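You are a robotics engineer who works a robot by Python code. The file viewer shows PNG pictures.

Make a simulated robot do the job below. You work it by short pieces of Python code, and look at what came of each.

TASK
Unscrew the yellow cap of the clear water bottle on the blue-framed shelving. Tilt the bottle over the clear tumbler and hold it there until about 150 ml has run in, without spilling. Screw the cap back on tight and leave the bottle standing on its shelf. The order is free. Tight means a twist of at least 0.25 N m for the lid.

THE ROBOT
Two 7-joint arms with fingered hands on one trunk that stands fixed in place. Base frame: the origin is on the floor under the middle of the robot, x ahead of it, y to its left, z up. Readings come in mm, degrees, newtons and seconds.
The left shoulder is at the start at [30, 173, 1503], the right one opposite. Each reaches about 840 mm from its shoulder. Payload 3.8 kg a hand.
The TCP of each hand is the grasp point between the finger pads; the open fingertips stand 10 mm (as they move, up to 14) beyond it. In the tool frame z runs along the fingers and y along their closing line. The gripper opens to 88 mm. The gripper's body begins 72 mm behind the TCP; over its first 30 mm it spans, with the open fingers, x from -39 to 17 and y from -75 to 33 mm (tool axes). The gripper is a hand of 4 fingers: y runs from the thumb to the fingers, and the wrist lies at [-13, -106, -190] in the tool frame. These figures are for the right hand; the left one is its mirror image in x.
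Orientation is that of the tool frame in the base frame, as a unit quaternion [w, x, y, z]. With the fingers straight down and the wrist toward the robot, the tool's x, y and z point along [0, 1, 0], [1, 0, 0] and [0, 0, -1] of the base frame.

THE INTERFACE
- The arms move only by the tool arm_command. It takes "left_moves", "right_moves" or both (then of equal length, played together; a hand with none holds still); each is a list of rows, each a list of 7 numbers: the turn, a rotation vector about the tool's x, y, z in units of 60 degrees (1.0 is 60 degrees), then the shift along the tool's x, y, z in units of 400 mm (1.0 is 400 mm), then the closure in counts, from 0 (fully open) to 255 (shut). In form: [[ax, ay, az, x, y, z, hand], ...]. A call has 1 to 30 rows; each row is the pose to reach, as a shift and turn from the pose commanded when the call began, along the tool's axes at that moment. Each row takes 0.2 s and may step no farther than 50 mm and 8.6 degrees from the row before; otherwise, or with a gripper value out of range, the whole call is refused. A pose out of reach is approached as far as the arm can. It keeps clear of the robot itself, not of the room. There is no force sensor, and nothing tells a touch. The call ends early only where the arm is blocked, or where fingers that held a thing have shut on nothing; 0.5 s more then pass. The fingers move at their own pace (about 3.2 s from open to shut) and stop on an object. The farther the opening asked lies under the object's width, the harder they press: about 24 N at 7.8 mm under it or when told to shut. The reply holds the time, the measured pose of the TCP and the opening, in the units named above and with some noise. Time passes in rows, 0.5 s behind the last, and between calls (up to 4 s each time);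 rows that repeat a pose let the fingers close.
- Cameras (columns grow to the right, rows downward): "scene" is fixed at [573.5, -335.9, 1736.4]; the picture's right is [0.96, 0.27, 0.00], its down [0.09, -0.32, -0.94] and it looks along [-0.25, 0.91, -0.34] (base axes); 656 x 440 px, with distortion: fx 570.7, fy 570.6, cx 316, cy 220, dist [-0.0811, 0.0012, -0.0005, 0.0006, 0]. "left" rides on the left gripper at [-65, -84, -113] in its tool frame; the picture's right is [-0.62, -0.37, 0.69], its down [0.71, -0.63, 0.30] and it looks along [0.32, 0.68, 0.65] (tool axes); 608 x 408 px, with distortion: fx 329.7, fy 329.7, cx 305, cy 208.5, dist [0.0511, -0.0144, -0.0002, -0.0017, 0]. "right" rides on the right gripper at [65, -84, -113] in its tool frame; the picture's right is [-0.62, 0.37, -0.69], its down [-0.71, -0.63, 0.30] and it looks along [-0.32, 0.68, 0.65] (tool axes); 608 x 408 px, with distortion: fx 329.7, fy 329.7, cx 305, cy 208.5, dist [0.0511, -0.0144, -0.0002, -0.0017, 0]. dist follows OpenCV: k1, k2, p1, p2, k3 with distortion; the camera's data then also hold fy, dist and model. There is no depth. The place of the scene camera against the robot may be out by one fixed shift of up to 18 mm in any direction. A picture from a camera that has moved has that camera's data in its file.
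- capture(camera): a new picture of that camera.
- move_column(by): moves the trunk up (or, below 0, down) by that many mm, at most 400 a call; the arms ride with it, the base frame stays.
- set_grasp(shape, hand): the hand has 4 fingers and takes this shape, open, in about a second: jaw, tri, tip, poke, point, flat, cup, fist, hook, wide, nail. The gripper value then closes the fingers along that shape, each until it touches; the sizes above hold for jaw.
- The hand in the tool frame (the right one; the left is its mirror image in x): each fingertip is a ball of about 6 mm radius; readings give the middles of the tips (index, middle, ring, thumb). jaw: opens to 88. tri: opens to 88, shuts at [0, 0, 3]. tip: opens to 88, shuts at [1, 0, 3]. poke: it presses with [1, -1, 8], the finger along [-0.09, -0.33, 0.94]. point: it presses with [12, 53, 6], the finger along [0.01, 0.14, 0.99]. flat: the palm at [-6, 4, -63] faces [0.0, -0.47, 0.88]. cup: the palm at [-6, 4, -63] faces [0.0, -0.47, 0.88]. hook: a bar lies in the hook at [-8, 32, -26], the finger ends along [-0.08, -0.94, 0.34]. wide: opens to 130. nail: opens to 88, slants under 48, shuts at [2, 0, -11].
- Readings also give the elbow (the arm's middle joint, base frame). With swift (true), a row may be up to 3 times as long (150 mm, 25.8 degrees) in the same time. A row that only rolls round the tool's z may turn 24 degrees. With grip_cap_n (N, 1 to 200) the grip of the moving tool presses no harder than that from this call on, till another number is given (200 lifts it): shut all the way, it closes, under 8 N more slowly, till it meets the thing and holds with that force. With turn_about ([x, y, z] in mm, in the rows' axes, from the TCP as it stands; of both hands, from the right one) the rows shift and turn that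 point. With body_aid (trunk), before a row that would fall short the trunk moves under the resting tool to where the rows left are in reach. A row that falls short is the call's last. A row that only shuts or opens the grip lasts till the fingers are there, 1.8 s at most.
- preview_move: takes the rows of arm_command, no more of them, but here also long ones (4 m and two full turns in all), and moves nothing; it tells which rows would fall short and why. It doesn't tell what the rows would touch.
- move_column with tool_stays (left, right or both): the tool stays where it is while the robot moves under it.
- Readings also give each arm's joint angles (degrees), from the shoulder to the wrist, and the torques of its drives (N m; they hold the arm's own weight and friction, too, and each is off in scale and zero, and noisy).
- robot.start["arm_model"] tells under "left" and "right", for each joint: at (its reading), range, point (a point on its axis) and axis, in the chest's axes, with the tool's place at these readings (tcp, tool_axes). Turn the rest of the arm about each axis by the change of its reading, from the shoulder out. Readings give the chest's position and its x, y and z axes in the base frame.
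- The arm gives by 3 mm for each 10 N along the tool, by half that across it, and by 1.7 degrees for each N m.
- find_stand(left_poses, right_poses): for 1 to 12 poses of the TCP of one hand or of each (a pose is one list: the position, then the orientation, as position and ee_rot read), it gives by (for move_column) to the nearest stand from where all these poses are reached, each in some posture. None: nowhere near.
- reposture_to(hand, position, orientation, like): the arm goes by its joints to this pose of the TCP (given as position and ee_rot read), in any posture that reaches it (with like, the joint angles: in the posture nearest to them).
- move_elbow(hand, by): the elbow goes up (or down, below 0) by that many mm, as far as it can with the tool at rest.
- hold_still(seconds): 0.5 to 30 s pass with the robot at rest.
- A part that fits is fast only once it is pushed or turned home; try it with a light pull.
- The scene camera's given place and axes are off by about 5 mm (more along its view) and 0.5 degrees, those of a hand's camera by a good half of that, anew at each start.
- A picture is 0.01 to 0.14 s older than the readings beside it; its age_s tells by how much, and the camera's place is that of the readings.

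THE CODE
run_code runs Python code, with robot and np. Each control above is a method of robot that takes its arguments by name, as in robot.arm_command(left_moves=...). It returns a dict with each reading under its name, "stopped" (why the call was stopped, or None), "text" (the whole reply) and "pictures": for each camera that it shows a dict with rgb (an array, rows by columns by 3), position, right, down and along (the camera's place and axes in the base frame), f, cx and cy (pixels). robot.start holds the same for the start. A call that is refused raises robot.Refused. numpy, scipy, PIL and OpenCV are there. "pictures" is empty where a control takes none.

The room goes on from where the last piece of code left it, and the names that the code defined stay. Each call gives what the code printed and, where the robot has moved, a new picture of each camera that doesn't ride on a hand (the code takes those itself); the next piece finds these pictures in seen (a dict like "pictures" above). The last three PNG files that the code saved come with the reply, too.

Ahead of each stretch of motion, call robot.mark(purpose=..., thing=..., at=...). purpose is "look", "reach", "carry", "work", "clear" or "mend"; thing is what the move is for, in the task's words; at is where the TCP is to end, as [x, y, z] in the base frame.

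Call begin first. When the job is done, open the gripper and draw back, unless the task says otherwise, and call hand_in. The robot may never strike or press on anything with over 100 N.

Request:
begin()

```text
The code runs in /workdir/runs/start0.
clock: 0.0
left_position: [391.9, 401.9, 1511.1]
left_ee_rot: [0.0, 0.707, 0.707, 0.0]
left_width: 87.5
left_shape: jaw
left_fingertips: [[-5.4, 49.3, 2.1], [8.8, 49.4, 2.7], [22.5, 50.1, 0.0], [0.1, -50.1, 0.2]]
left_joint angles: [18.9, -5.1, -12.3, 112.7, 6.9, 31.4, -42.8]
left_joint torques: [-1.42, -6.43, 1.79, -4.99, 0.2, -0.39, -0.06]
left_elbow: [33.6, 290.3, 1804.6]
right_position: [427.8, 42.5, 1561.7]
right_ee_rot: [0.0, 0.707, 0.707, 0.0]
right_width: 87.5
right_shape: jaw
right_fingertips: [[3.9, 48.9, 1.9], [-9.0, 49.9, 2.4], [-22.6, 49.5, 0.7], [0.4, -50.1, 0.7]]
right_joint angles: [-48.1, 17.9, -5.5, 105.3, -49.4, 50.8, 66.7]
right_joint torques: [-2.13, -6.87, 1.61, -5.75, -0.36, -0.2, 0.03]
right_elbow: [122.8, -182.4, 1813.6]
trunk travel left (down, up): [-510.0, 80.0]
chest position: [0.6, -0.0, 1502.6]
chest axes: [[1.0, -0.0002, -0.0002], [0.0002, 1.0, -0.0001], [0.0002, 0.0001, 1.0]]
at 0 s; pictures: scene
```

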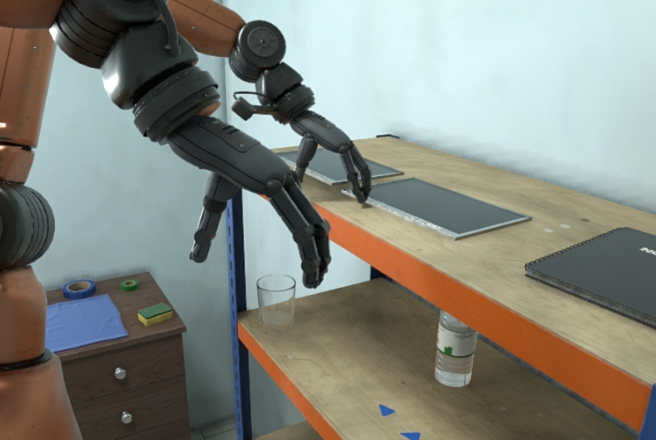

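```python
import numpy as np, cv2, json
from PIL import Image
print(robot.start.keys())
print(robot.start['text'])
print(robot.start['arm_model'])
P={}
for c in ['scene','left','right']:
    r=robot.capture(camera=c)
    p=r['pictures'][c]; P[c]=p
    print(c,{k:v for k,v in p.items() if k!='rgb'})
    Image.fromarray(p['rgb']).resize((p['rgb'].shape[1]*2,p['rgb'].shape[0]*2),Image.LANCZOS).save(c+'.png')
print([m for m in dir(robot)])
```

```text
dict_keys(['stopped', 'text', 'clock', 'left_position', 'left_ee_rot', 'left_width', 'left_shape', 'left_fingertips', 'left_joint angles', 'left_joint torques', 'left_elbow', 'right_position', 'right_ee_rot', 'right_width', 'right_shape', 'right_fingertips', 'right_joint angles', 'right_joint torques', 'right_elbow', 'trunk travel left (down, up)', 'chest position', 'chest axes', 'pictures', 'arm_model'])
clock: 0.0
left_position: [391.9, 401.9, 1511.1]
left_ee_rot: [0.0, 0.707, 0.707, 0.0]
left_width: 87.5
left_shape: jaw
left_fingertips: [[-5.4, 49.3, 2.1], [8.8, 49.4, 2.7], [22.5, 50.1, 0.0], [0.1, -50.1, 0.2]]
left_joint angles: [18.9, -5.1, -12.3, 112.7, 6.9, 31.4, -42.8]
left_joint torques: [-1.42, -6.43, 1.79, -4.99, 0.2, -0.39, -0.06]
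left_elbow: [33.6, 290.3, 1804.6]
right_position: [427.8, 42.5, 1561.7]
right_ee_rot: [0.0, 0.707, 0.707, 0.0]
right_width: 87.5
right_shape: jaw
right_fingertips: [[3.9, 48.9, 1.9], [-9.0, 49.9, 2.4], [-22.6, 49.5, 0.7], [0.4, -50.1, 0.7]]
right_joint angles: [-48.1, 17.9, -5.5, 105.3, -49.4, 50.8, 66.7]
right_joint torques: [-2.13, -6.87, 1.61, -5.75, -0.36, -0.2, 0.03]
right_elbow: [122.8, -182.4, 1813.6]
trunk travel left (down, up): [-510.0, 80.0]
chest position: [0.6, -0.0, 1502.6]
chest axes: [[1.0, -0.0002, -0.0002], [0.0002, 1.0, -0.0001], [0.0002, 0.0001, 1.0]]
{'left': {'at': [18.9, -5.14, -12.25, 112.66, 6.86, 31.4, -42.81], 'range': [[-129.0, 129.0], [-84.0, 118.0], [-147.0, 147.0], [2.0, 147.0], [-164.0, 164.0], [-115.0, 115.0], [-172.0, 172.0]], 'point': [[29.8, 119.1, -148.3], [29.7, 173.3, 0.3], [21.5, 203.7, 91.7], [32.6, 292.8, 301.8], [119.4, 343.9, 288.5], [285.2, 415.5, 197.1], [327.3, 415.5, 141.2]], 'axis': [[-0.0002, 0.3428, 0.9394], [-0.3239, 0.8888, -0.3244], [0.0849, -0.3142, -0.9456], [-0.5165, 0.7977, -0.3114], [-0.819, -0.354, 0.4515], [-0.5426, 0.7337, -0.409], [-0.6019, 0.0001, 0.7986]], 'slides': [False, False, False, False, False, False, False], 'tcp': [391.1, 402.9, 7.3], 'tool_axes': [[0.0001, 1.0, 0.0], [1.0, -0.0001, 0.0001], [0.0001, 0.0, -1.0]]}, 'right': {'at': [-48.07, 17.9, -5.51, 105.25, -49.36, 50.75, 66.7], 'range': [[-129.0, 129.0], [-84.0, 118.0], [-147.0, 147.0], [2.0, 147.0], [-164.0, 164.0], [-115.0, 115.0], [-172.0, 172.0]], 'point': [[29.8, -119.4, -148.3], [29.7, -173.6, 0.2], [49.6, -184.4, 94.3], [120.9, -184.5, 311.3], [194.0, -114.0, 313.4], [320.6, 29.9, 248.5], [362.8, 29.9, 192.6]], 'axis': [[0.0002, 0.343, -0.9393], [-0.744, 0.6276, 0.2291], [0.2051, -0.1117, 0.9724], [-0.6796, 0.6987, 0.2236], [0.6256, 0.7111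, -0.3209], [-0.7334, 0.3958, -0.5527], [0.6019, -0.0001, -0.7986]], 'slides': [False, False, False, False, False, False, False], 'tcp': [426.6, 42.5, 58.7], 'tool_axes': [[0.0002, 1.0, 0.0001], [1.0, -0.0002, 0.0], [0.0, 0.0001, -1.0]]}}
scene {'position': array([ 573.5, -335.9, 1736.4]), 'right': array([0.9632, 0.2688, 0.    ]), 'down': array([ 0.0901, -0.323 , -0.9421]), 'along': array([-0.2532,  0.9074, -0.3354]), 'f': 570.7, 'cx': 316.0, 'cy': 220.0, 'fy': 570.6, 'dist': array([-0.0811,  0.0012, -0.0005,  0.0006,  0.    ]), 'model': 'radial', 'age_s': 0.1}
left {'position': array([ 307.2,  336.2, 1622.8]), 'right': array([-0.368 , -0.6205, -0.6926]), 'down': array([-0.63  ,  0.7142, -0.305 ]), 'along': array([ 0.6838,  0.3241, -0.6537]), 'f': 329.7, 'cx': 305.0, 'cy': 208.5, 'fy': 329.7, 'dist': array([ 0.0511, -0.0144, -0.0002, -0.0017,  0.    ]), 'model': 'radial', 'age_s': 0.08}
right {'position': array([ 342.9,  107.6, 1675.3]), 'right': array([ 0.3682, -0.6197,  0.693 ]), 'down': array([-0.6312, -0.714 , -0.3031]), 'along': array([ 0.6827, -0.3258, -0.6541]), 'f': 329.7, 'cx': 305.0, 'cy': 208.5, 'fy': 329.7, 'dist': array([ 0.0511, -0.0144, -0.0002, -0.0017,  0.    ]), 'model': 'radial', 'age_s': 0.075}
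['Refused', '__class__', '__delattr__', '__dict__', '__dir__', '__doc__', '__eq__', '__firstlineno__', '__format__', '__ge__', '__getattr__', '__getattribute__', '__getstate__', '__gt__', '__hash__', '__init__', '__init_subclass__', '__le__', '__lt__', '__module__', '__ne__', '__new__', '__reduce__', '__reduce_ex__', '__repr__', '__setattr__', '__sizeof__', '__static_attributes__', '__str__', '__subclasshook__', '__weakref__', '_answer', '_n', 'start']
at 0 s; pictures: scene.png, left.png, right.png
```

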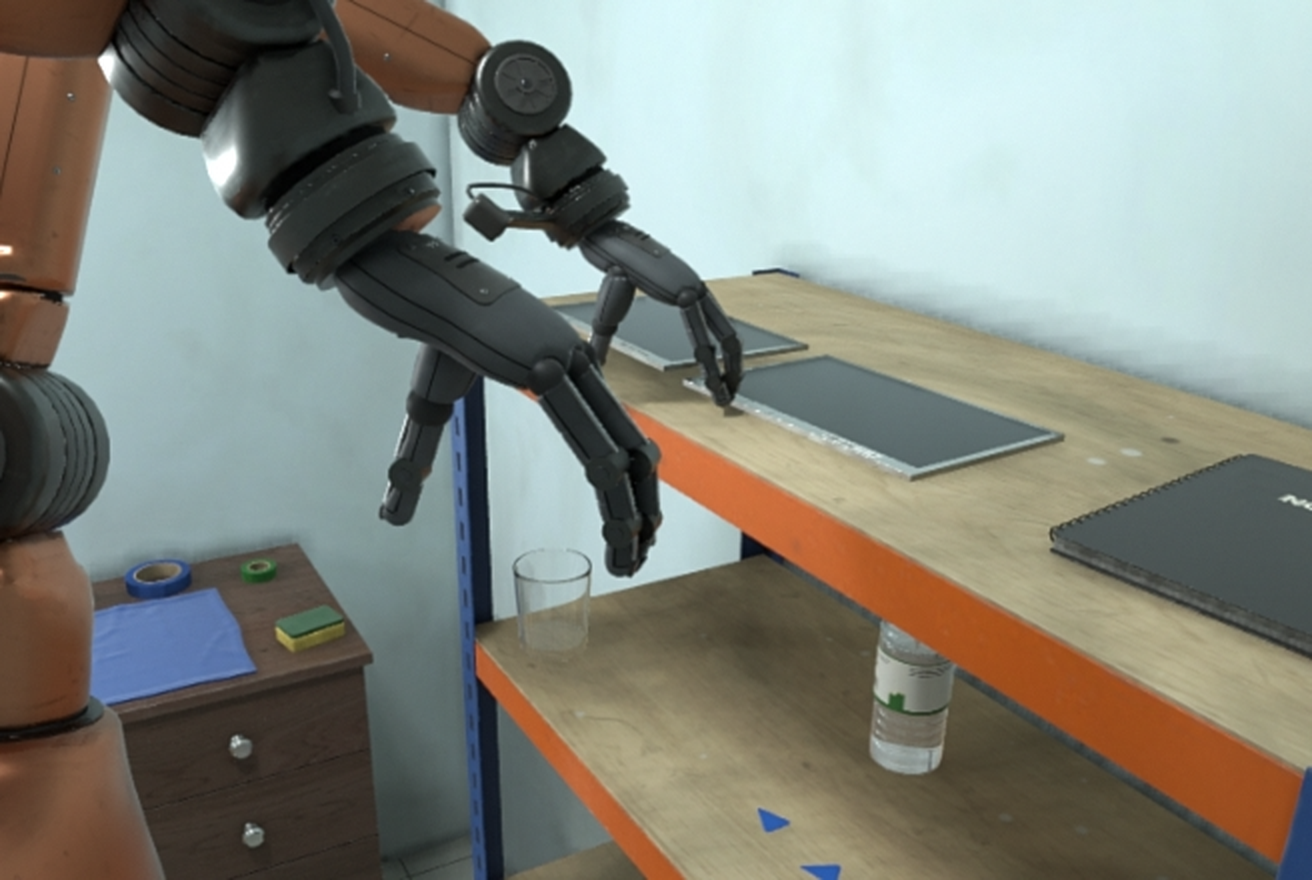

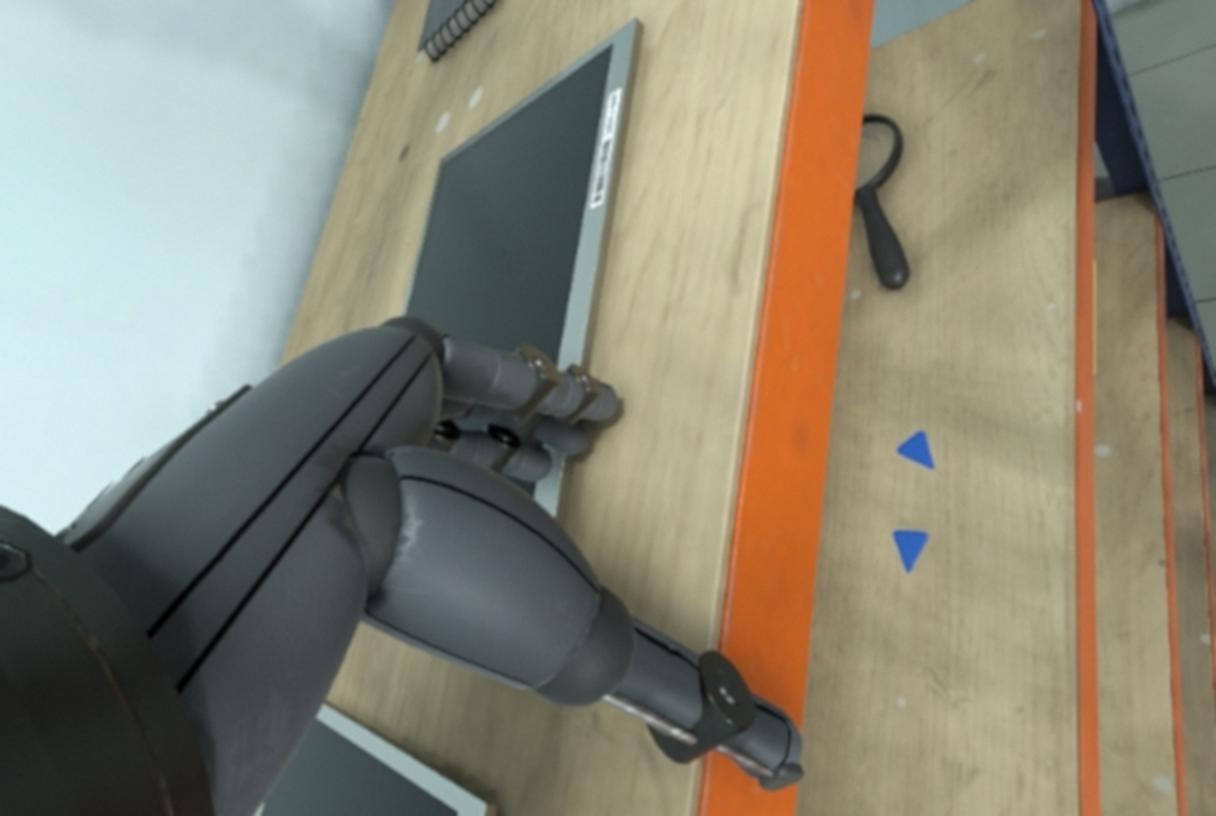

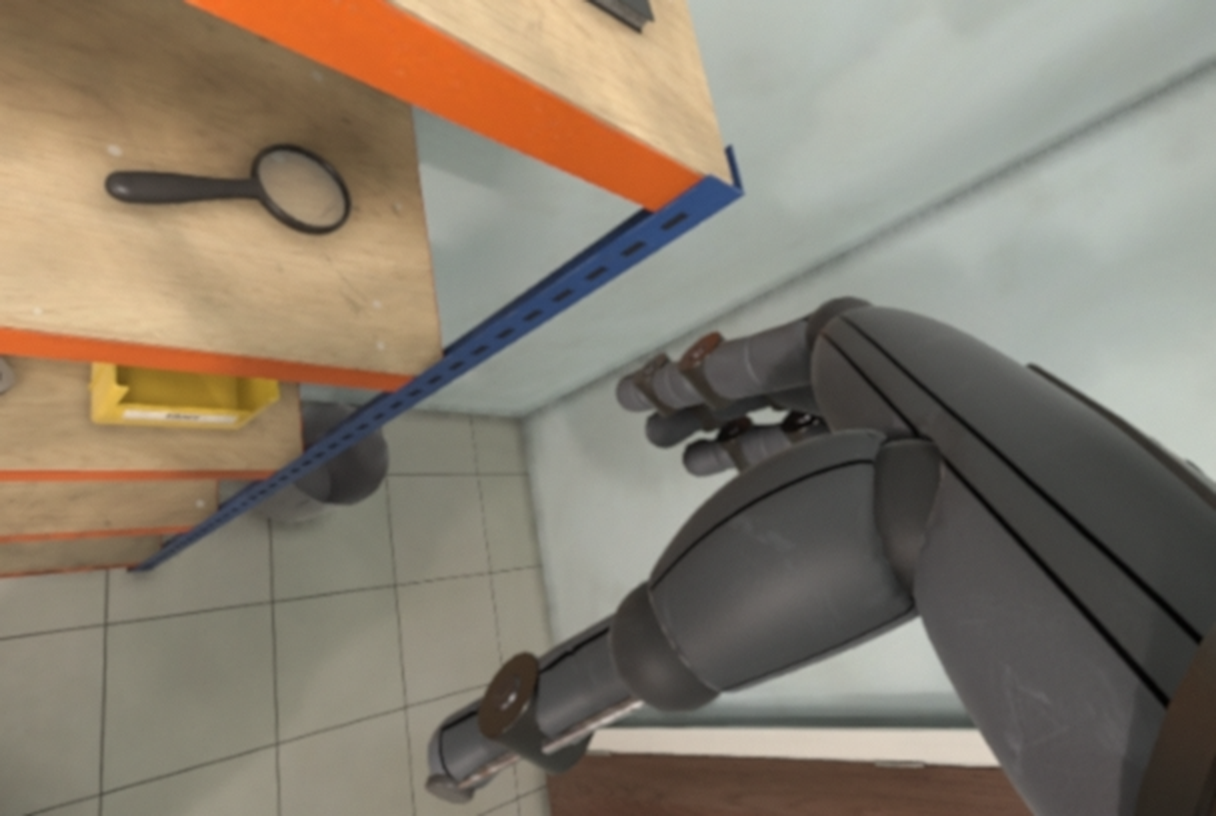

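```python
from scipy.spatial.transform import Rotation as Rot
np.set_printoptions(precision=2,suppress=True,linewidth=160)
def K(p): return np.array([[p['f'],0,p['cx']],[0,p['fy'],p['cy']],[0,0,1.]])
def Rc(p): return np.array([p['right'],p['down'],p['along']]).T
def ray(p,uv):
    n=cv2.undistortPointsIter(np.array([[uv]],float),K(p),np.array(p['dist']),None,None,(3,50,1e-9))[0,0] if hasattr(cv2,'undistortPointsIter') else cv2.undistortPoints(np.array([[uv]],float),K(p),np.array(p['dist']))[0,0]
    d=Rc(p)@np.array([n[0],n[1],1]); return np.array(p['position'],float),d/np.linalg.norm(d)
def proj(p,X):
    X=np.atleast_2d(X).astype(float); c=(X-p['position'])@Rc(p)
    return cv2.projectPoints(c,np.zeros(3),np.zeros(3),K(p),np.array(p['dist']))[0][:,0]
def tri(obs):
    A=np.zeros((3,3));b=np.zeros(3);rs=[ray(p,uv) for p,uv in obs]
    for o,d in rs:
        M=np.eye(3)-np.outer(d,d);A+=M;b+=M@o
    X=np.linalg.solve(A,b)
    return X,[round(float(np.linalg.norm(np.cross(X-o,d))),1) for o,d in rs]
def onz(p,uv,z):
    o,d=ray(p,uv);return o+d*(z-o[2])/d[2]
def crop(p,box,s,name,grid=None):
    im=Image.fromarray(p['rgb'] if isinstance(p,dict) else p).crop(box).resize(((box[2]-box[0])*s,(box[3]-box[1])*s),Image.BICUBIC)
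    a=np.array(im)
    if grid:
        for x in range(-(-box[0]//grid)*grid,box[2],grid):
            X=int((x-box[0]+.5)*s);cv2.line(a,(X,0),(X,8),(255,0,0),1);cv2.putText(a,str(x),(X-12,20),0,.4,(255,0,0),1)
        for y in range(-(-box[1]//grid)*grid,box[3],grid):
            Y=int((y-box[1]+.5)*s);cv2.line(a,(0,Y),(8,Y),(255,0,0),1);cv2.putText(a,str(y),(10,Y+4),0,.4,(255,0,0),1)
    Image.fromarray(a).save(name)
h=lambda x,y:((x+.5)/2-.5,(y+.5)/2-.5)
S,L,R=P['scene'],P['left'],P['right']
P0=dict(P)
print('tablet corner',tri([(S,h(912,476)),(L,h(638,20))]))
print('tablet corner2',tri([(S,h(1063,436)),(L,h(441,160))]))
print('tri1',tri([(S,h(772,820)),(L,h(910,548))]))
print('tri2',tri([(S,h(825,874)),(L,h(917,451))]))
print('mag handle',tri([(R,h(108,186)),(L,h(897,288))]))
print('spot',tri([(R,h(114,150)),(L,h(855,294))]))
print('spot',tri([(S,h(1096,461)),(L,h(476,98))]))
print('spot',tri([(S,h(1131,452)),(L,h(443,122))]))
crop(S,(410,290,500,400),8,'a.png',10)
crop(S,(230,255,320,350),8,'b.png',10)
```

```text
tablet corner (array([ 565.57,  304.3 , 1496.08]), [2.2, 2.2])
tablet corner2 (array([ 657.75,  406.25, 1496.  ]), [3.0, 3.0])
tri1 (array([ 484.11,  418.89, 1148.85]), [5.7, 5.7])
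tri2 (array([ 533.03,  369.03, 1147.01]), [6.3, 6.3])
mag handle (array([ 651.48,  292.81, 1149.67]), [0.8, 0.8])
spot (array([ 680.91,  315.27, 1144.33]), [0.1, 0.1])
spot (array([ 675.49,  372.91, 1491.97]), [2.5, 2.5])
spot (array([ 699.18,  396.44, 1491.89]), [2.5, 2.5])
at 0 s; pictures: a.png, b.png
```

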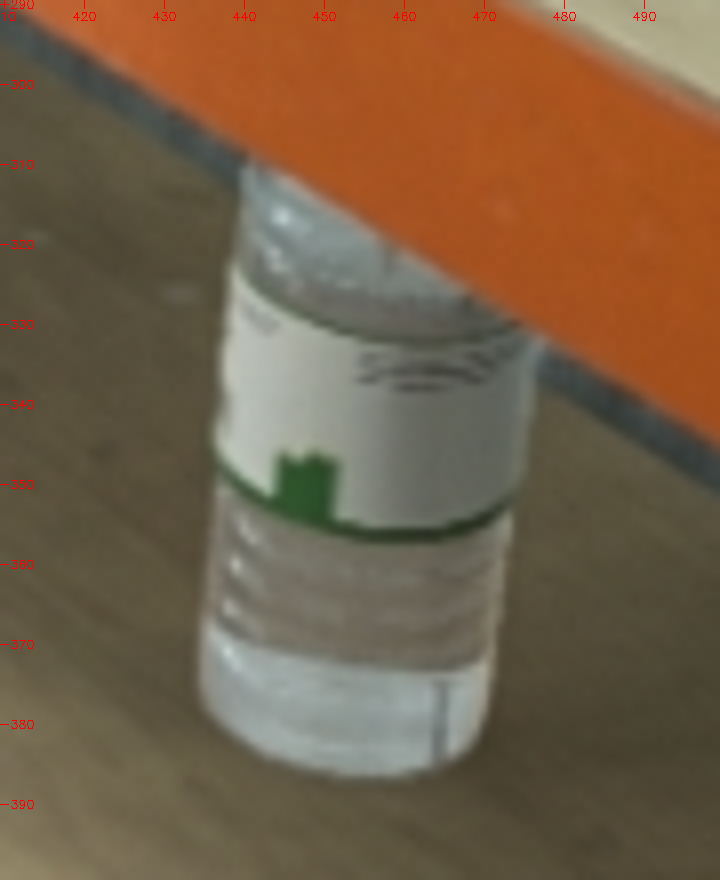

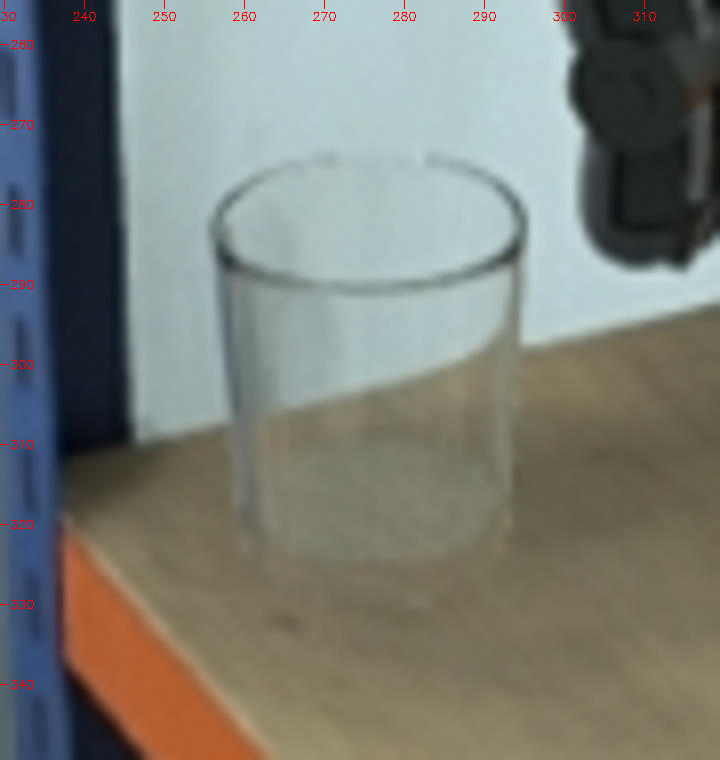

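```python
st=robot.start
def Rq(q): return Rot.from_quat([q[1],q[2],q[3],q[0]]).as_matrix()
def qR(M): q=Rot.from_matrix(M).as_quat(); return [float(q[3]),float(q[0]),float(q[1]),float(q[2])]
def draw(p,pts,name,s=2,box=None,col=(255,0,0)):
    box=box or (0,0,p['rgb'].shape[1],p['rgb'].shape[0])
    a=np.array(Image.fromarray(p['rgb']).crop(box).resize(((box[2]-box[0])*s,(box[3]-box[1])*s),Image.BICUBIC))
    for u in proj(p,pts):
        if abs(u).max()<5000: cv2.circle(a,(int((u[0]-box[0]+.5)*s),int((u[1]-box[1]+.5)*s)),1 if len(pts)>20 else 3,col,-1)
    Image.fromarray(a).save(name)
pts=[np.array(st[s+'_position'])+Rq(st[s+'_ee_rot'])@np.array(t) for s in('left','right') for t in st[s+'_fingertips']]
draw(S,pts,'a.png',5,(170,130,400,310))
zt,zs=1490,1145
print('top front edge S',[onz(S,h(*u),zt) for u in [(630,405),(960,590),(1305,795)]])
print('top front edge L',[onz(L,h(*u),zt) for u in [(803,5),(765,300),(700,800)]])
print('top front edge R',[onz(R,h(*u),zt) for u in [(390,0),(708,176),(742,190)]])
print('shelf front S',[onz(S,h(*u),zs) for u in [(477,640),(682,878)]])
print('shelf front L',[onz(L,h(*u),zs) for u in [(1082,10),(1076,400),(1080,810)]])
print('shelf front R',[onz(R,h(*u),zs) for u in [(0,328),(412,376),(440,352),(413,108)]])
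print('shelf left edge S',[onz(S,h(*u),zs) for u in [(493,619),(745,557),(765,553)]])
print('bottle',[onz(S,u,zs) for u in [(434.5,375),(470.5,378),(453,386.5),(452.5,376.5)]])
print('tumbler',[onz(S,u,zs) for u in [(260,323),(293,323),(276.5,322)]])
for z in (1230,1240,1250): print('rim',[onz(S,u,z) for u in [(256.3,282.5),(295,282.5),(275.7,290.7),(275.7,274)]])
```

```text
top front edge S [array([ 365.72,  402.16, 1490.  ]), array([ 593.45,  169.09, 1490.  ]), array([ 714.3 ,   36.67, 1490.  ])]
top front edge L [array([ 499.71,  277.9 , 1490.  ]), array([ 430.99,  345.33, 1490.  ]), array([ 346.76,  429.77, 1490.  ])]
top front edge R [array([ 597.98,  192.73, 1490.  ]), array([ 748.05,   41.64, 1490.  ]), array([ 779.11,   16.  , 1490.  ])]
shelf front S [array([ 137.54,  625.16, 1145.  ]), array([ 425.09,  333.46, 1145.  ])]
shelf front L [array([ 711.39,   67.62, 1145.  ]), array([ 495.95,  283.24, 1145.  ]), array([ 330.7 ,  448.23, 1145.  ])]
shelf front R [array([ 530.61,  245.68, 1145.  ]), array([ 728.15,   47.34, 1145.  ]), array([ 772.74,   44.28, 1145.  ]), array([ 982.46,  245.53, 1145.  ])]
shelf left edge S [array([ 136.38,  672.07, 1145.  ]), array([ 369.53,  898.16, 1145.  ]), array([ 390.89,  915.7 , 1145.  ])]
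bottle [array([ 547.01,  535.58, 1145.  ]), array([ 609.02,  542.37, 1145.  ]), array([ 580.55,  509.54, 1145.  ]), array([ 578.1 ,  539.02, 1145.  ])]
tumbler [array([ 185.83,  625.06, 1145.  ]), array([ 251.1,  643.6, 1145. ]), array([ 217.11,  638.23, 1145.  ])]
rim [array([ 176.18,  637.8 , 1230.  ]), array([ 251.68,  659.14, 1230.  ]), array([ 226.28,  613.72, 1230.  ]), array([ 200.54,  686.94, 1230.  ])]
rim [array([ 184.03,  618.57, 1240.  ]), array([ 258.04,  639.49, 1240.  ]), array([ 233.13,  594.97, 1240.  ]), array([ 207.9 ,  666.74, 1240.  ])]
rim [array([ 191.88,  599.35, 1250.  ]), array([ 264.39,  619.85, 1250.  ]), array([ 239.99,  576.22, 1250.  ]), array([ 215.27,  646.54, 1250.  ])]
at 0 s; pictures: a.png
```

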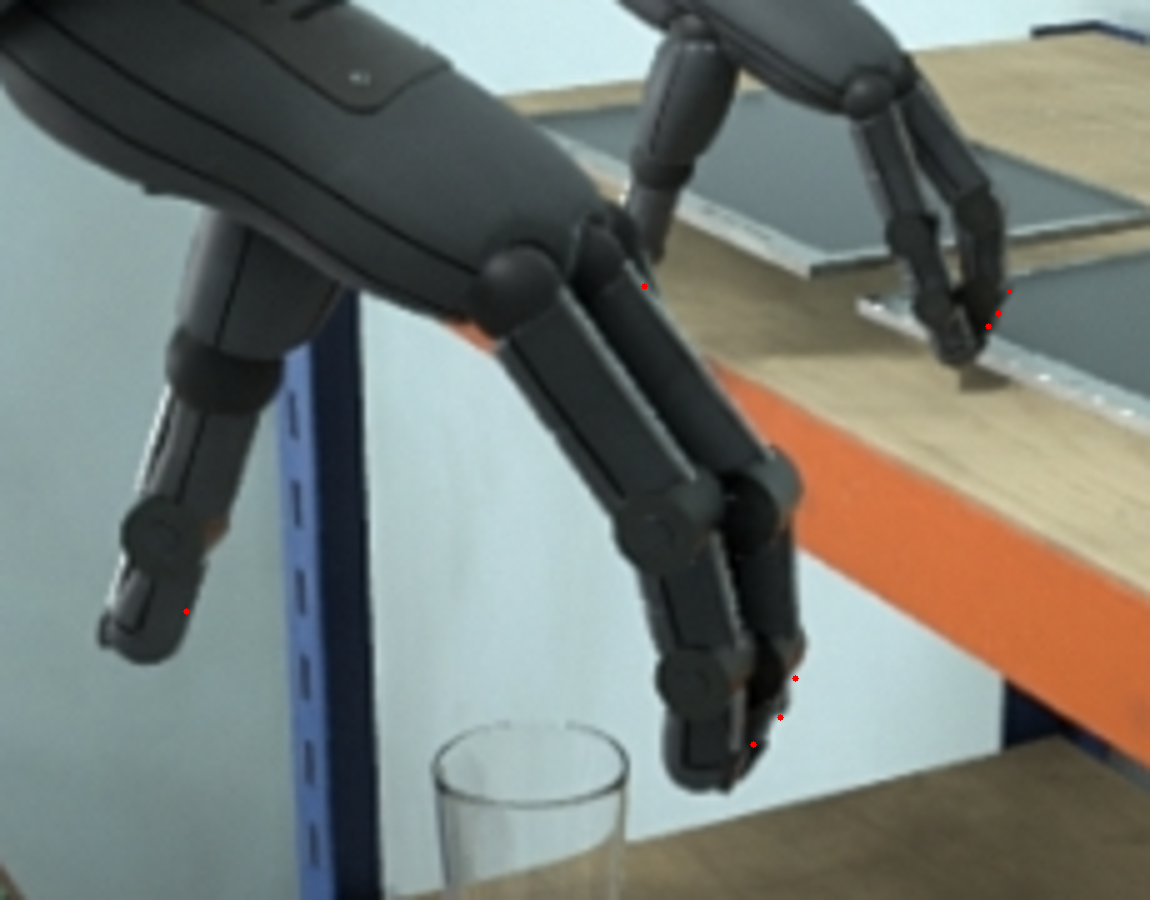

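```python
AM=robot.start['arm_model']
def rv(v): return Rot.from_rotvec(np.radians(v)).as_matrix()
def rod(a,t):
    Kx=np.array([[0,-a[2],a[1]],[a[2],0,-a[0]],[-a[1],a[0],0]]);return np.eye(3)+np.sin(t)*Kx+(1-np.cos(t))*Kx@Kx
MD={s:dict(at=np.array(AM[s]['at']),rg=np.array(AM[s]['range']),pt=np.array(AM[s]['point']),ax=np.array([np.array(a)/np.linalg.norm(a) for a in AM[s]['axis']]),tcp=np.array(AM[s]['tcp']),R=Rot.from_matrix(np.array(AM[s]['tool_axes']).T).as_matrix()) for s in AM}
def fk(s,q,cz=1502.6):
    m=MD[s];Rm=np.eye(3);t=np.array([0.6,0,cz]);pts=[];axs=[]
    for i in range(7):
        pts.append(Rm@m['pt'][i]+t);axs.append(Rm@m['ax'][i])
        Ri=rod(m['ax'][i],np.radians(q[i]-m['at'][i]))
        t=t+Rm@(m['pt'][i]-Ri@m['pt'][i]);Rm=Rm@Ri
    return Rm@m['tcp']+t,Rm@m['R'],np.array(pts),np.array(axs)
def jac(s,q,cz=1502.6):
    p,Rm,pts,axs=fk(s,q,cz);return np.vstack([np.cross(axs,p-pts).T,axs.T*300]),p,Rm
def ik(s,p,Rm,q0,cz=1502.6,n=60,ns=0.02):
    q=np.array(q0,float);rg=MD[s]['rg'];mid=rg.mean(1);hw=(rg[:,1]-rg[:,0])/2
    for k in range(n):
        J,pp,RR=jac(s,q,cz);e=np.r_[p-pp,Rot.from_matrix(Rm@RR.T).as_rotvec()*300]
        if k>=n//3 and np.linalg.norm(e)<.3: break
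        Ji=J.T@np.linalg.inv(J@J.T+100*np.eye(6));dq=Ji@e
        if k<n//3: dq+=(np.eye(7)-Ji@J)@(-((q-mid)/hw)**5*ns*5)
        mx=abs(dq).max()
        if mx>.3:dq*=.3/mx
        q=np.clip(q+np.degrees(dq),rg[:,0]+2,rg[:,1]-2)
    return q,np.linalg.norm(e)
def marg(s,q): rg=MD[s]['rg'];return min((q-rg[:,0]).min(),(rg[:,1]-q).min())
def Rside(yaw): return rv([0,0,yaw])@np.array([[0,0,-1],[0,1,0],[1,0,0]]).T
Rdown=np.array([[0,1,0],[1,0,0],[0,0,-1.]]).T
def uv_(p): p=np.array(p,float);return np.stack([(p[...,0]+p[...,1])/2**.5,(p[...,1]-p[...,0])/2**.5,p[...,2]],-1)
def xy_(u,v,z): return np.array([(u-v)/2**.5,(u+v)/2**.5,z])
print(fk('left',np.zeros(7))[2]); print(fk('left',np.zeros(7))[3])
rng=np.random.default_rng(0)
for cz in (1502,1400,1300):
  for yaw in (0,15,30):
    p=np.array([584,541,1240])+Rside(yaw)[:,2]*12
    sols=[]
    for k in range(12):
        rg=MD['left']['rg'];q,e=ik('left',p,Rside(yaw),rng.uniform(rg[:,0]*.7,rg[:,1]*.7),cz,120)
        if e<1: sols.append((marg('left',q),q,fk('left',q,cz)[2][3]))
    sols.sort(key=lambda a:-a[0])
    print(cz,yaw)
    for a in sols[:4]: print('  ',round(a[0]),a[1].round(),a[2].round())
print(robot.find_stand(left_poses=[[596,541,1240]+qR(Rside(10))]))
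```

```text
[[  30.4   119.1  1354.3 ]
 [  30.3   173.32 1502.89]
 [  30.3   206.48 1593.7 ]
 [  65.73  283.78 1805.77]
 [  30.19  316.47 1895.16]
 [  30.2   385.8  2085.33]
 [  30.21  409.81 2151.06]]
[[-0.    0.34  0.94]
 [ 0.    0.94 -0.34]
 [ 0.   -0.34 -0.94]
 [-0.    0.94 -0.34]
 [ 0.   -0.34 -0.94]
 [-0.    0.94 -0.34]
 [ 0.   -0.34 -0.94]]
1502 0
   43 [ 56.  75.  22.  75. -19. -67.  62.] [ 221.  433. 1463.]
   42 [ 59.  76.  28.  75. -22. -65.  59.] [ 210.  439. 1454.]
   29 [ 73.  89.  56.  75. -37. -55.  38.] [ 152.  450. 1385.]
   15 [   8.   95.  -65.   75. -149.   60.  -55.] [ 343.  230. 1437.]
1502 15
   39 [ 19.  79. -29.  73.  32. -67.  88.] [ 330.  297. 1489.]
   29 [ 65.  89.  52.  73. -22. -72.  34.] [ 192.  432. 1392.]
   21 [ 70.  97.  66.  73. -32. -68.  24.] [ 169.  425. 1352.]
   9 [  67.   91.   56.   73.  155.   71. -149.] [ 184.  431. 1379.]
1502 30
   38 [ 29.  79.  -3.  65.  36. -77.  63.] [ 312.  331. 1472.]
   35 [ 16.  83. -27.  65.  54. -67.  74.] [ 336.  277. 1475.]
   35 [ 34.  79.   6.  65.  29. -80.  59.] [ 301.  348. 1465.]
   29 [  7.  89. -47.  65.  70. -56.  80.] [ 347.  228. 1460.]
1400 0
   49 [ 49.  57.  15.  90.  -9. -66.  66.] [ 226.  423. 1467.]
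   47 [ 35.  56.  -6.  90.  -2. -68.  80.] [ 263.  383. 1485.]
   47 [ 35.  56.  -7.  90.  -2. -68.  80.] [ 264.  381. 1486.]
   47 [ 31.  56. -11.  90.  -0. -68.  83.] [ 272.  371. 1488.]
1400 15
   47 [  2.  71. -48.  88.  37. -58.  99.] [ 341.  239. 1465.]
   38 [ 60.  67.  42.  88.  -3. -77.  39.] [ 205.  446. 1407.]
   38 [ 56.  64.  34.  88.   1. -77.  45.] [ 218.  436. 1425.]
   35 [ -6.  83. -67.  88.  43. -48. 115.] [ 354.  181. 1422.]
1400 30
   48 [  4.  70. -38.  80.  58. -61.  77.] [ 340.  245. 1464.]
   41 [ 20.  63. -12.  80.  44. -74.  65.] [ 313.  316. 1470.]
   30 [ 41.  65.  22.  80.  23. -85.  48.] [ 269.  390. 1436.]
   27 [ 48.  68.  34.  80.  15. -88.  40.] [ 252.  409. 1413.]
1300 0
   50 [ 54.  44.  26.  97.  -4. -60.  58.] [ 187.  425. 1432.]
   50 [ 37.  41.   2.  97.  -1. -60.  73.] [ 221.  383. 1458.]
   50 [ 24.  42. -17.  97.   2. -60.  84.] [ 248.  347. 1466.]
   50 [ 13.  46. -33.  97.   4. -60.  94.] [ 272.  313. 1466.]
1300 15
   50 [ 22.  44. -11.  95.  24. -65.  68.] [ 260.  337. 1461.]
   48 [-13.  70. -70.  95.  34. -44. 112.] [ 337.  176. 1407.]
   45 [ 40.  45.  15.  95.  18. -70.  55.] [ 228.  389. 1440.]
   42 [ 54.  49.  35.  95.  12. -73.  43.] [ 203.  426. 1408.]
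1300 30
   55 [  1.  54. -35.  88.  55. -60.  68.] [ 308.  255. 1447.]
   53 [  4.  53. -31.  88.  53. -62.  66.] [ 304.  265. 1448.]
   50 [-13.  68. -63.  88.  66. -43.  81.] [ 335.  175. 1411.]
   43 [ 18.  49. -10.  88.  45. -72.  58.] [ 282.  317. 1446.]
{'stopped': None, 'text': 'by: -100.0', 'by': -100.0, 'pictures': {}}
at 0 s; pictures: scene
```

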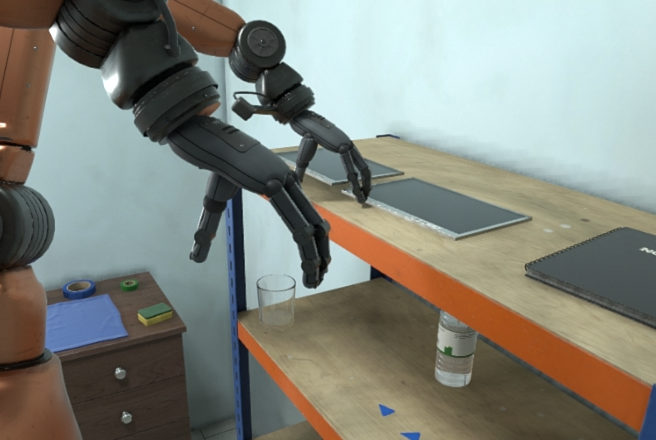

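```python
from scipy.spatial.transform import Slerp
from scipy.interpolate import CubicSpline, PchipInterpolator
CMD={s:[np.array(st[s+'_position'],float),Rdown.copy(),0] for s in('left','right')}
def rows_of(s,poses,base=None):
    p0,R0=(base or CMD[s])[:2];out=[]
    for p,Rm,g in poses:
        out.append([*map(float,np.degrees(Rot.from_matrix(R0.T@Rm).as_rotvec())/60),*map(float,R0.T@(p-p0)/400),float(g)])
    return out
def path(way,ds=35,da=7.5,ease=True,n=None):
    # smooth path through way points (p,R,g), cut into rows
    ps=np.array([w[0] for w in way],float);Rs=Rot.from_matrix([w[1] for w in way]);gs=[w[2] for w in way]
    d=[max(np.linalg.norm(ps[i+1]-ps[i])/ds,np.degrees((Rs[i].inv()*Rs[i+1]).magnitude())/da,1e-3) for i in range(len(way)-1)]
    t=np.r_[0,np.cumsum(d)];f=PchipInterpolator(t,ps);sl=Slerp(t,Rs)
    tt=np.linspace(0,t[-1],400);pp=f(tt);rr=sl(tt)
    c=np.r_[0,np.cumsum(np.maximum(np.maximum(np.linalg.norm(np.diff(pp,axis=0),axis=1)/ds,np.degrees((rr[:-1].inv()*rr[1:]).magnitude())/da),1e-9))]
    n=n or max(1,int(np.ceil(c[-1]+(1.5 if ease else 0))))
    w=np.ones(n)
    if ease and n>=4: w[0]=w[-1]=.45;w[1]=w[-2]=.85
    ti=np.clip(np.interp(np.cumsum(w)/w.sum()*c[-1],c,tt),0,t[-1])
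    return [(f(x),sl(x).as_matrix(),float(np.interp(x,t,gs))) for x in ti]
way=[CMD['left'],(np.array([390,360,1535.]),Rdown,0),(np.array([430,230,1450.]),Slerp([0,1],Rot.from_matrix([Rdown,Rside(0)]))(.4).as_matrix(),0),(np.array([430,260,1250.]),Rside(0),0)]
ps=path(way);print(len(ps))
r=robot.preview_move(left_moves=rows_of('left',ps));print(r)
```

```text
19
{'stopped': None, 'text': 'left hand would fall short: row 8, 9, 10, 11, 12, 13, 14, 15, 16, 17, 18, 19 (row 8: joint 4 at its end (1 is at the shoulder); short by 7.0 mm and 2.0 degrees; another posture of the arm reaches the last pose; with body_aid the robot looks for a place from which the rows are in reach)\nleft fingertips at the last pose, as now bent (base frame): [[431.0, 310.0, 1254.0], [432.0, 311.0, 1240.0], [429.0, 311.0, 1226.0], [430.0, 211.0, 1249.0]]', 'left hand would fall short': 'row 8, 9, 10, 11, 12, 13, 14, 15, 16, 17, 18, 19 (row 8: joint 4 at its end (1 is at the shoulder); short by 7.0 mm and 2.0 degrees; another posture of the arm reaches the last pose; with body_aid the robot looks for a place from which the rows are in reach)', 'left fingertips at the last pose, as now bent (base frame)': [[431.0, 310.0, 1254.0], [432.0, 311.0, 1240.0], [429.0, 311.0, 1226.0], [430.0, 211.0, 1249.0]], 'pictures': {}}
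at 0 s; pictures: scene
```

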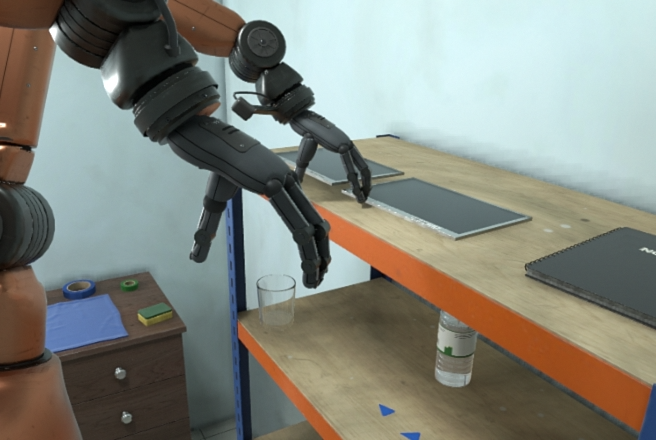

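```python
def onu(p,uv,u):
    o,d=ray(p,uv);n=np.array([1,1,0])/2**.5;return o+d*(u-o@n)/(d@n)
print('beam low edge',[onu(L,h(*u),549) for u in [(876,5),(842,300),(800,800)]],[onu(R,h(*u),549) for u in [(190,2),(652,212)]])
def track(s,poses,q0,cz,ns=0.0):
    q=np.array(q0,float);out=[]
    for w in poses:
        q,e=ik(s,w[0],w[1],q,cz,15,ns);out.append((q.copy(),e))
    return out
BOX=[((549,-550,1432),(950,385,1495)),((549,-550,1090),(950,385,1145)),((545,340,0),(590,390,1500)),((545,-550,0),(590,-495,1500))]
def dbox(X):
    U=uv_(X);return np.min([np.linalg.norm(np.maximum(np.maximum(np.array(a)-U,U-np.array(b)),0),axis=-1) for a,b in BOX],axis=0)
def balls(s,q,cz):
    p,Rm,pt,ax=fk(s,q,cz);m=np.array([1 if s=='right' else -1,1,1]);B=[]
    for t in np.linspace(0,1,6):B.append((*(pt[1]+t*(pt[3]-pt[1])),58))
    for t in np.linspace(-.3,1,7):B.append((*(pt[4]+t*(pt[5]-pt[4])),48))
    B.append((*pt[6],46))
    for l,r in [((65,-84,-113),25),((-10,-25,-100),30),((-10,10,-78),30),((5,45,-38),11),((-25,45,-38),11),((5,50,0),10),((-23,50,0),10),((0,-50,0),9),((0,-40,-45),15)]:B.append((*(p+Rm@(m*l)),r))
    return np.array(B)
def clr(s,q,cz):B=balls(s,q,cz);d=dbox(B[:,:3])-B[:,3];return round(d.min()),int(d.argmin())
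def show(s,poses,q0,cz,k=2,ns=0):
    T=track(s,poses,q0,cz,ns)
    for i,(q,e) in enumerate(T):
        if i%k==0 or i==len(T)-1:print(i+1,poses[i][0].round(),q.round(),round(e,1),'elb',fk(s,q,cz)[2][3].round(),clr(s,q,cz))
    return T[-1][0]
def mix(A,B,t):return Slerp([0,1],Rot.from_matrix([A,B]))(t).as_matrix()
Rg=Rside(5)
way=[CMD['left'],(np.array([385,365,1525.]),Rdown,0),(np.array([375,285,1500.]),Rdown,0),(np.array([395,255,1350.]),mix(Rdown,Rg,.2),0),(np.array([420,265,1270.]),mix(Rdown,Rg,.6),0),(np.array([430,330,1250.]),Rg,0)]
ps=path(way);print(len(ps))
q=show('left',ps,st['left_joint angles'],1502.6)
print(robot.preview_move(left_moves=rows_of('left',ps))['text'])
ps2=path([ps[-1],(np.array([490,520,1245.]),Rg,0),(np.array([596,541,1245.]),Rg,0)])
q=show('left',ps2,q,1502.6)
print(robot.preview_move(left_moves=rows_of('left',(ps+ps2)[1::2]+ps2[-1:]))['text'])
```

```text
beam low edge [array([ 524.33,  252.07, 1448.8 ]), array([ 444.1 ,  332.31, 1450.05]), array([ 344.95,  431.45, 1447.32])] [array([ 548.54,  227.86, 1456.09]), array([ 730.39,   46.01, 1453.27])]
23
1 [ 389.  389. 1519.] [ 19.  -7. -10. 114.   3.  32. -38.] 0.0 elb [  23.  288. 1806.] (14, 20)
3 [ 380.  327. 1519.] [ 19. -12.  -0. 123.  -7.  28. -21.] 0.0 elb [  -1.  274. 1810.] (14, 20)
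5 [ 376.  276. 1482.] [ 23. -12.   9. 134. -14.  15.  -6.] 0.0 elb [   1.  266. 1812.] (25, 20)
7 [ 384.  261. 1415.] [ 45.  -4.  26. 144.  -9. -10.  -7.] 0.0 elb [  49.  282. 1808.] (31, 20)
9 [ 395.  255. 1349.] [ 51.  14.  28. 145.  -4. -36. -12.] 47.1 elb [ 112.  347. 1764.] (13, 18)
11 [ 404.  256. 1316.] [ 55.  29.  27. 145. -10. -59.  -6.] 60.6 elb [ 150.  398. 1703.] (23, 16)
13 [ 412.  259. 1291.] [ 58.  45.  25. 145. -17. -77.  -3.] 37.5 elb [ 176.  436. 1624.] (70, 16)
15 [ 418.  263. 1274.] [ 61.  59.  25. 145. -23. -91.   2.] 0.8 elb [ 186.  454. 1550.] (39, 6)
17 [ 423.  271. 1264.] [  63.   69.   26.  140.  -28. -101.    7.] 0.0 elb [ 184.  458. 1489.] (37, 5)
19 [ 427.  288. 1256.] [  66.   78.   28.  135.  -32. -107.   14.] 0.0 elb [ 175.  457. 1441.] (44, 5)
21 [ 429.  312. 1251.] [  69.   84.   31.  129.  -34. -111.   22.] 0.0 elb [ 162.  453. 1405.] (59, 5)
23 [ 430.  330. 1250.] [  71.   88.   35.  126.  -35. -113.   27.] 0.0 elb [ 153.  450. 1386.] (70, 18)
left hand would fall short: row 8, 9, 10, 11, 12, 13, 14, 15, 16, 17, 18, 19, 20, 21, 22, 23 (row 8: joint 4 at its end (1 is at the shoulder); short by 6.0 mm and 1.0 degrees; another posture of the arm reaches the last pose; with body_aid the robot looks for a place from which the rows are in reach)
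left fingertips at the last pose, as now bent (base frame): [[427.0, 380.0, 1254.0], [428.0, 381.0, 1240.0], [425.0, 381.0, 1226.0], [435.0, 281.0, 1249.0]]
1 [ 430.  345. 1250.] [  73.   86.   35.  125.  -34. -111.   29.] 0.0 elb [ 145.  456. 1393.] (69, 18)
3 [ 436.  405. 1248.] [  78.   80.   35.  121.  -33. -101.   35.] 0.0 elb [ 120.  474. 1422.] (63, 16)
5 [ 453.  468. 1246.] [ 80.  76.  37. 113. -31. -90.  41.] 0.0 elb [ 109.  482. 1444.] (52, 13)
7 [ 491.  520. 1245.] [ 78.  75.  38. 101. -29. -79.  46.] 0.0 elb [ 121.  480. 1449.] (41, 6)
9 [ 554.  538. 1245.] [ 70.  78.  41.  87. -25. -71.  46.] 0.0 elb [ 161.  463. 1438.] (22, 6)
11 [ 596.  541. 1245.] [ 65.  81.  42.  76. -23. -66.  46.] 0.0 elb [ 190.  445. 1427.] (15, 6)
left hand would fall short: row 4, 5, 6, 7, 8, 9, 10, 11, 12, 13 (row 4: joint 4 at its end (1 is at the shoulder); short by 7.0 mm and 1.0 degrees; another posture of the arm reaches the last pose; with body_aid the robot looks for a place from which the rows are in reach)
left fingertips at the last pose, as now bent (base frame): [[593.0, 591.0, 1249.0], [594.0, 592.0, 1235.0], [591.0, 592.0, 1221.0], [601.0, 492.0, 1244.0]]
at 0 s; pictures: scene
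```

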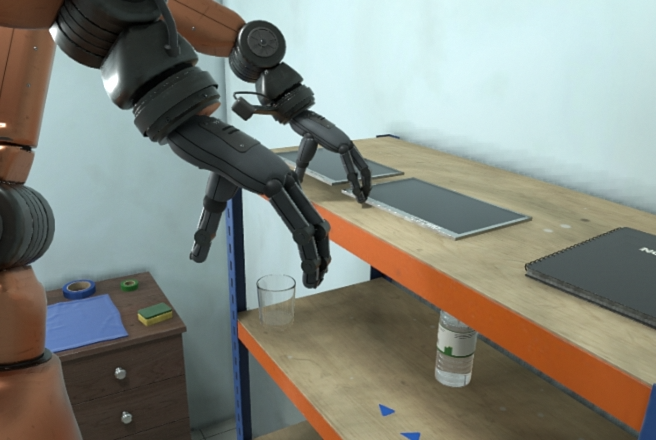

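```python
BOX[0]=((549,-550,1445),(950,385,1495))
for q4 in(135,140,145,147):
    pt=fk('left',[0,0,0,q4,0,0,0])[2];print(q4,np.linalg.norm(pt[5]-pt[1]))
qr0=np.array(st['right_joint angles'])
for c in [(480,60,1340),(450,0,1340),(430,60,1300),(500,120,1340),(450,100,1280),(420,0,1250)]:
    c=np.array(c,float);ps=path([CMD['right'],(c,Rdown,0)]);q=track('right',ps,qr0,1502.6)[-1][0]
    res=[]
    for sg in(1,-1):
        an=np.arange(1,30)*10*sg;po=[(c,rv([0,0,a])@Rdown,0) for a in an]
        T=track('right',po,q,1502.6)
        ok=[e<1 for _,e in T]+[False];k=ok.index(False);res.append((an[k-1],T[k-1][0].round()))
        t=robot.preview_move(right_moves=rows_of('right',[(c,Rdown,0)]+po))['text'];res.append(t[t.find('(row'):][:70])
    print(c,q.round(),res)
```

```text
135 303.68982479642756
140 279.70843597608894
145 255.21531234290075
147 245.28657576282873
[ 480.   60. 1340.] [-50.  47. -22. 111. -82.  20. 109.] [(np.int64(290), array([ -74.,   84.,  -67.,   80., -162.,  -64.,  -88.])), '(row 20: joint 6, 7 at its end (1 is at the shoulder); short by 2.0 mm', (np.int64(-140), array([-37.,  80., -21.,  38.,  -3., 109., 169.])), '(row 18: joint 6, 7 at its end (1 is at the shoulder); short by 2.0 mm']
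[ 450.    0. 1340.] [ -46.   39.  -23.  124. -106.   20.  127.] [(np.int64(290), array([ -78.,   80.,  -68.,   98., -162.,  -52.,  -94.])), ']', (np.int64(-140), array([-39.,  66., -24.,  68.,  -5.,  93., 167.])), ']']
[ 430.   60. 1300.] [ -52.   49.  -20.  121. -107.   23.  139.] [(np.int64(290), array([ -80.,   84.,  -61.,   92., -162.,  -56.,  -84.])), ']', (np.int64(-130), array([-43.,  73., -19.,  65.,  -8.,  91., 167.])), ']']
[ 500.  120. 1340.] [-48.  53. -16.  98. -68.  27.  96.] [(np.int64(150), array([ -13.,   91.,   63.,   23.,  -47.,  105., -109.])), '(row 17: the arm is stretched; short by 2.0 mm and 6.0 degrees; anothe', (np.int64(-100), array([-42.,  90., -18.,  22., -22., 109., 137.])), '(row 12: joint 6 at its end (1 is at the shoulder); short by 2.0 mm an']
[ 450.  100. 1280.] [-55.  57. -22. 111. -97.  20. 133.] [(np.int64(290), array([ -76.,   89.,  -60.,   79., -162.,  -62.,  -80.])), '(row 20: joint 6, 7 at its end (1 is at the shoulder); short by 1.0 mm', (np.int64(-130), array([-41.,  85., -16.,  44.,  -7., 100., 168.])), '(row 18: joint 6, 7 at its end (1 is at the shoulder); short by 3.0 mm']
[ 420.    0. 1250.] [ -36.   51.  -12.  129. -134.   33.  158.] [(np.int64(20), array([ -26.,   48.,   -9.,  130., -159.,   30.,  155.])), ']', (np.int64(-130), array([-35.,  70., -13.,  79., -17.,  78., 170.])), ']']
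at 0 s; pictures: scene
```

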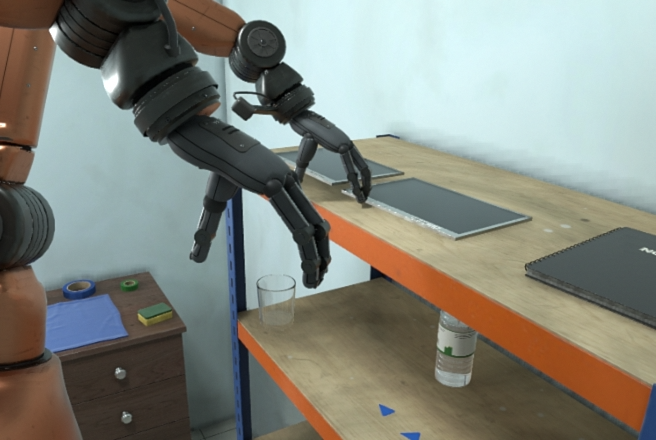

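```python
A=lambda *a:np.array(a,float)
Rg=Rside(0);Rm_=Rside(-12)
way=[CMD['left'],(A(393,355,1524),Rdown,0),(A(402,255,1495),Rdown,0),(A(422,215,1350),Rdown,0),(A(450,215,1268),mix(Rdown,Rm_,.4),0),(A(468,255,1255),mix(Rdown,Rm_,.8),0),(A(475,330,1255),Rm_,0)]
ps=path(way,40,8);print(len(ps))
q=show('left',ps,st['left_joint angles'],1502.6,1)
print(robot.preview_move(left_moves=rows_of('left',ps))['text'])
ps2=path([ps[-1],(A(490,520,1250),Rg,0),(A(596,541,1250),Rg,0)])
q=show('left',ps2,q,1502.6)
T=track('left',ps,st['left_joint angles'],1502.6);BR=balls('right',qr0,1502.6)
def dd(B1,B2):
    D=np.linalg.norm(B1[:,None,:3]-B2[None,:,:3],axis=2)-B1[:,None,3]-B2[None,:,3];return round(D.min())
print([dd(balls('left',q,1502.6),BR) for q,e in T])
```

```text
24
1 [ 392.  386. 1518.] [ 18.  -7. -10. 114.   3.  31. -37.] 0.0 elb [  25.  289. 1806.] (13, 20)
2 [ 393.  354. 1524.] [ 18.  -9.  -4. 117.  -4.  30. -27.] 0.0 elb [  15.  282. 1808.] (19, 20)
3 [ 395.  315. 1519.] [ 19. -10.   2. 122. -11.  28. -15.] 0.0 elb [  12.  277. 1810.] (14, 20)
4 [ 399.  278. 1508.] [ 21.  -9.  10. 126. -19.  24.  -2.] 0.0 elb [  16.  273. 1811.] (13, 20)
5 [ 404.  248. 1486.] [ 24.  -7.  18. 129. -31.  20.  13.] 0.0 elb [  31.  273. 1811.] (26, 20)
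6 [ 408.  234. 1451.] [ 30.  -2.  25. 133. -53.  15.  36.] 0.0 elb [  56.  282. 1807.] (33, 20)
7 [ 413.  224. 1413.] [ 31.   4.  26. 136. -88.  15.  70.] 0.0 elb [  87.  297. 1797.] (38, 18)
8 [ 418.  217. 1376.] [  31.   12.   26.  137. -115.   19.   97.] 0.0 elb [ 121.  313. 1781.] (48, 18)
9 [ 424.  215. 1343.] [  36.   19.   30.  138. -134.   24.  114.] 0.0 elb [ 149.  335. 1758.] (56, 16)
10 [ 429.  215. 1323.] [  45.   25.   36.  140. -151.   31.  130.] 0.0 elb [ 160.  363. 1732.] (61, 16)
11 [ 434.  215. 1306.] [  52.   32.   40.  141. -162.   39.  139.] 0.0 elb [ 168.  393. 1698.] (70, 16)
12 [ 439.  215. 1291.] [  65.   45.   51.  141. -162.   48.  134.] 14.6 elb [ 157.  444. 1628.] (84, 16)
13 [ 444.  215. 1279.] [  77.   64.   62.  141. -162.   56.  122.] 28.3 elb [ 126.  482. 1525.] (49, 6)
14 [ 448.  215. 1271.] [  87.   86.   70.  141. -162.   61.  106.] 46.4 elb [  79.  479. 1405.] (93, 6)
15 [ 452.  215. 1266.] [  96.  110.   76.  141. -162.   62.   87.] 60.2 elb [  32.  418. 1290.] (103, 20)
16 [ 455.  218. 1263.] [ 102.  116.   75.  140. -162.   58.   83.] 70.0 elb [   4.  391. 1264.] (93, 20)
17 [ 458.  223. 1260.] [ 106.  116.   73.  140. -162.   54.   88.] 96.5 elb [ -18.  387. 1264.] (80, 20)
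18 [ 461.  231. 1257.] [ 111.  116.   70.  139. -162.   51.   92.] 121.1 elb [ -42.  381. 1265.] (67, 20)
19 [ 464.  240. 1256.] [ 117.  116.   68.  139. -162.   47.   95.] 146.0 elb [ -68.  373. 1267.] (54, 20)
20 [ 467.  251. 1255.] [ 122.  116.   67.  138. -162.   45.   99.] 173.3 elb [ -94.  362. 1270.] (45, 20)
21 [ 470.  265. 1255.] [ 127.  116.   66.  138. -162.   42.  102.] 196.3 elb [-114.  351. 1274.] (40, 20)
22 [ 472.  290. 1255.] [ 127.  116.   68.  135. -162.   39.  107.] 194.4 elb [-114.  353. 1275.] (20, 20)
23 [ 474.  316. 1255.] [ 127.  116.   72.  133. -162.   37.  111.] 189.7 elb [-114.  354. 1276.] (15, 20)
24 [ 475.  330. 1255.] [ 127.  116.   74.  132. -162.   37.  114.] 188.6 elb [-114.  355. 1277.] (19, 20)
left hand would fall short: row 15, 16, 17, 18, 19, 20, 21, 22, 23, 24 (row 15: joint 2, 5 at its end (1 is at the shoulder); short by 4.0 mm and 4.0 degrees; another posture of the arm reaches the last pose; with body_aid the robot looks for a place from which the rows are in reach)
left fingertips at the last pose, as now bent (base frame): [[487.0, 379.0, 1259.0], [488.0, 379.0, 1245.0], [485.0, 380.0, 1231.0], [465.0, 282.0, 1254.0]]
1 [ 475.  344. 1255.] [ 125.  116.   77.  130. -162.   36.  114.] 172.9 elb [-106.  361. 1276.] (32, 20)
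3 [ 476.  402. 1253.] [ 114.  116.   90.  123. -162.   32.  112.] 120.0 elb [ -57.  387. 1275.] (45, 14)
5 [ 480.  465. 1251.] [ 106.  116.  103.  116. -162.   28.  107.] 146.9 elb [ -15.  401. 1277.] (-12, 14)
7 [ 495.  524. 1250.] [  95.  116.  116.  112. -162.   27.  102.] 229.3 elb [  36.  410. 1281.] (-29, 16)
9 [ 555.  539. 1250.] [  79.  116.  130.  109. -162.   26.   91.] 353.1 elb [ 113.  404. 1290.] (-48, 12)
11 [ 596.  541. 1250.] [  70.  116.  138.  114. -162.   24.   79.] 479.4 elb [ 157.  391. 1298.] (-20, 11)
[170, 138, 102, 72, 59, 75, 79, 92, 111, 139, 155, 170, 184, 193, 196, 210, 225, 231, 231, 231, 231, 231, 231, 231]
at 0 s; pictures: scene
```

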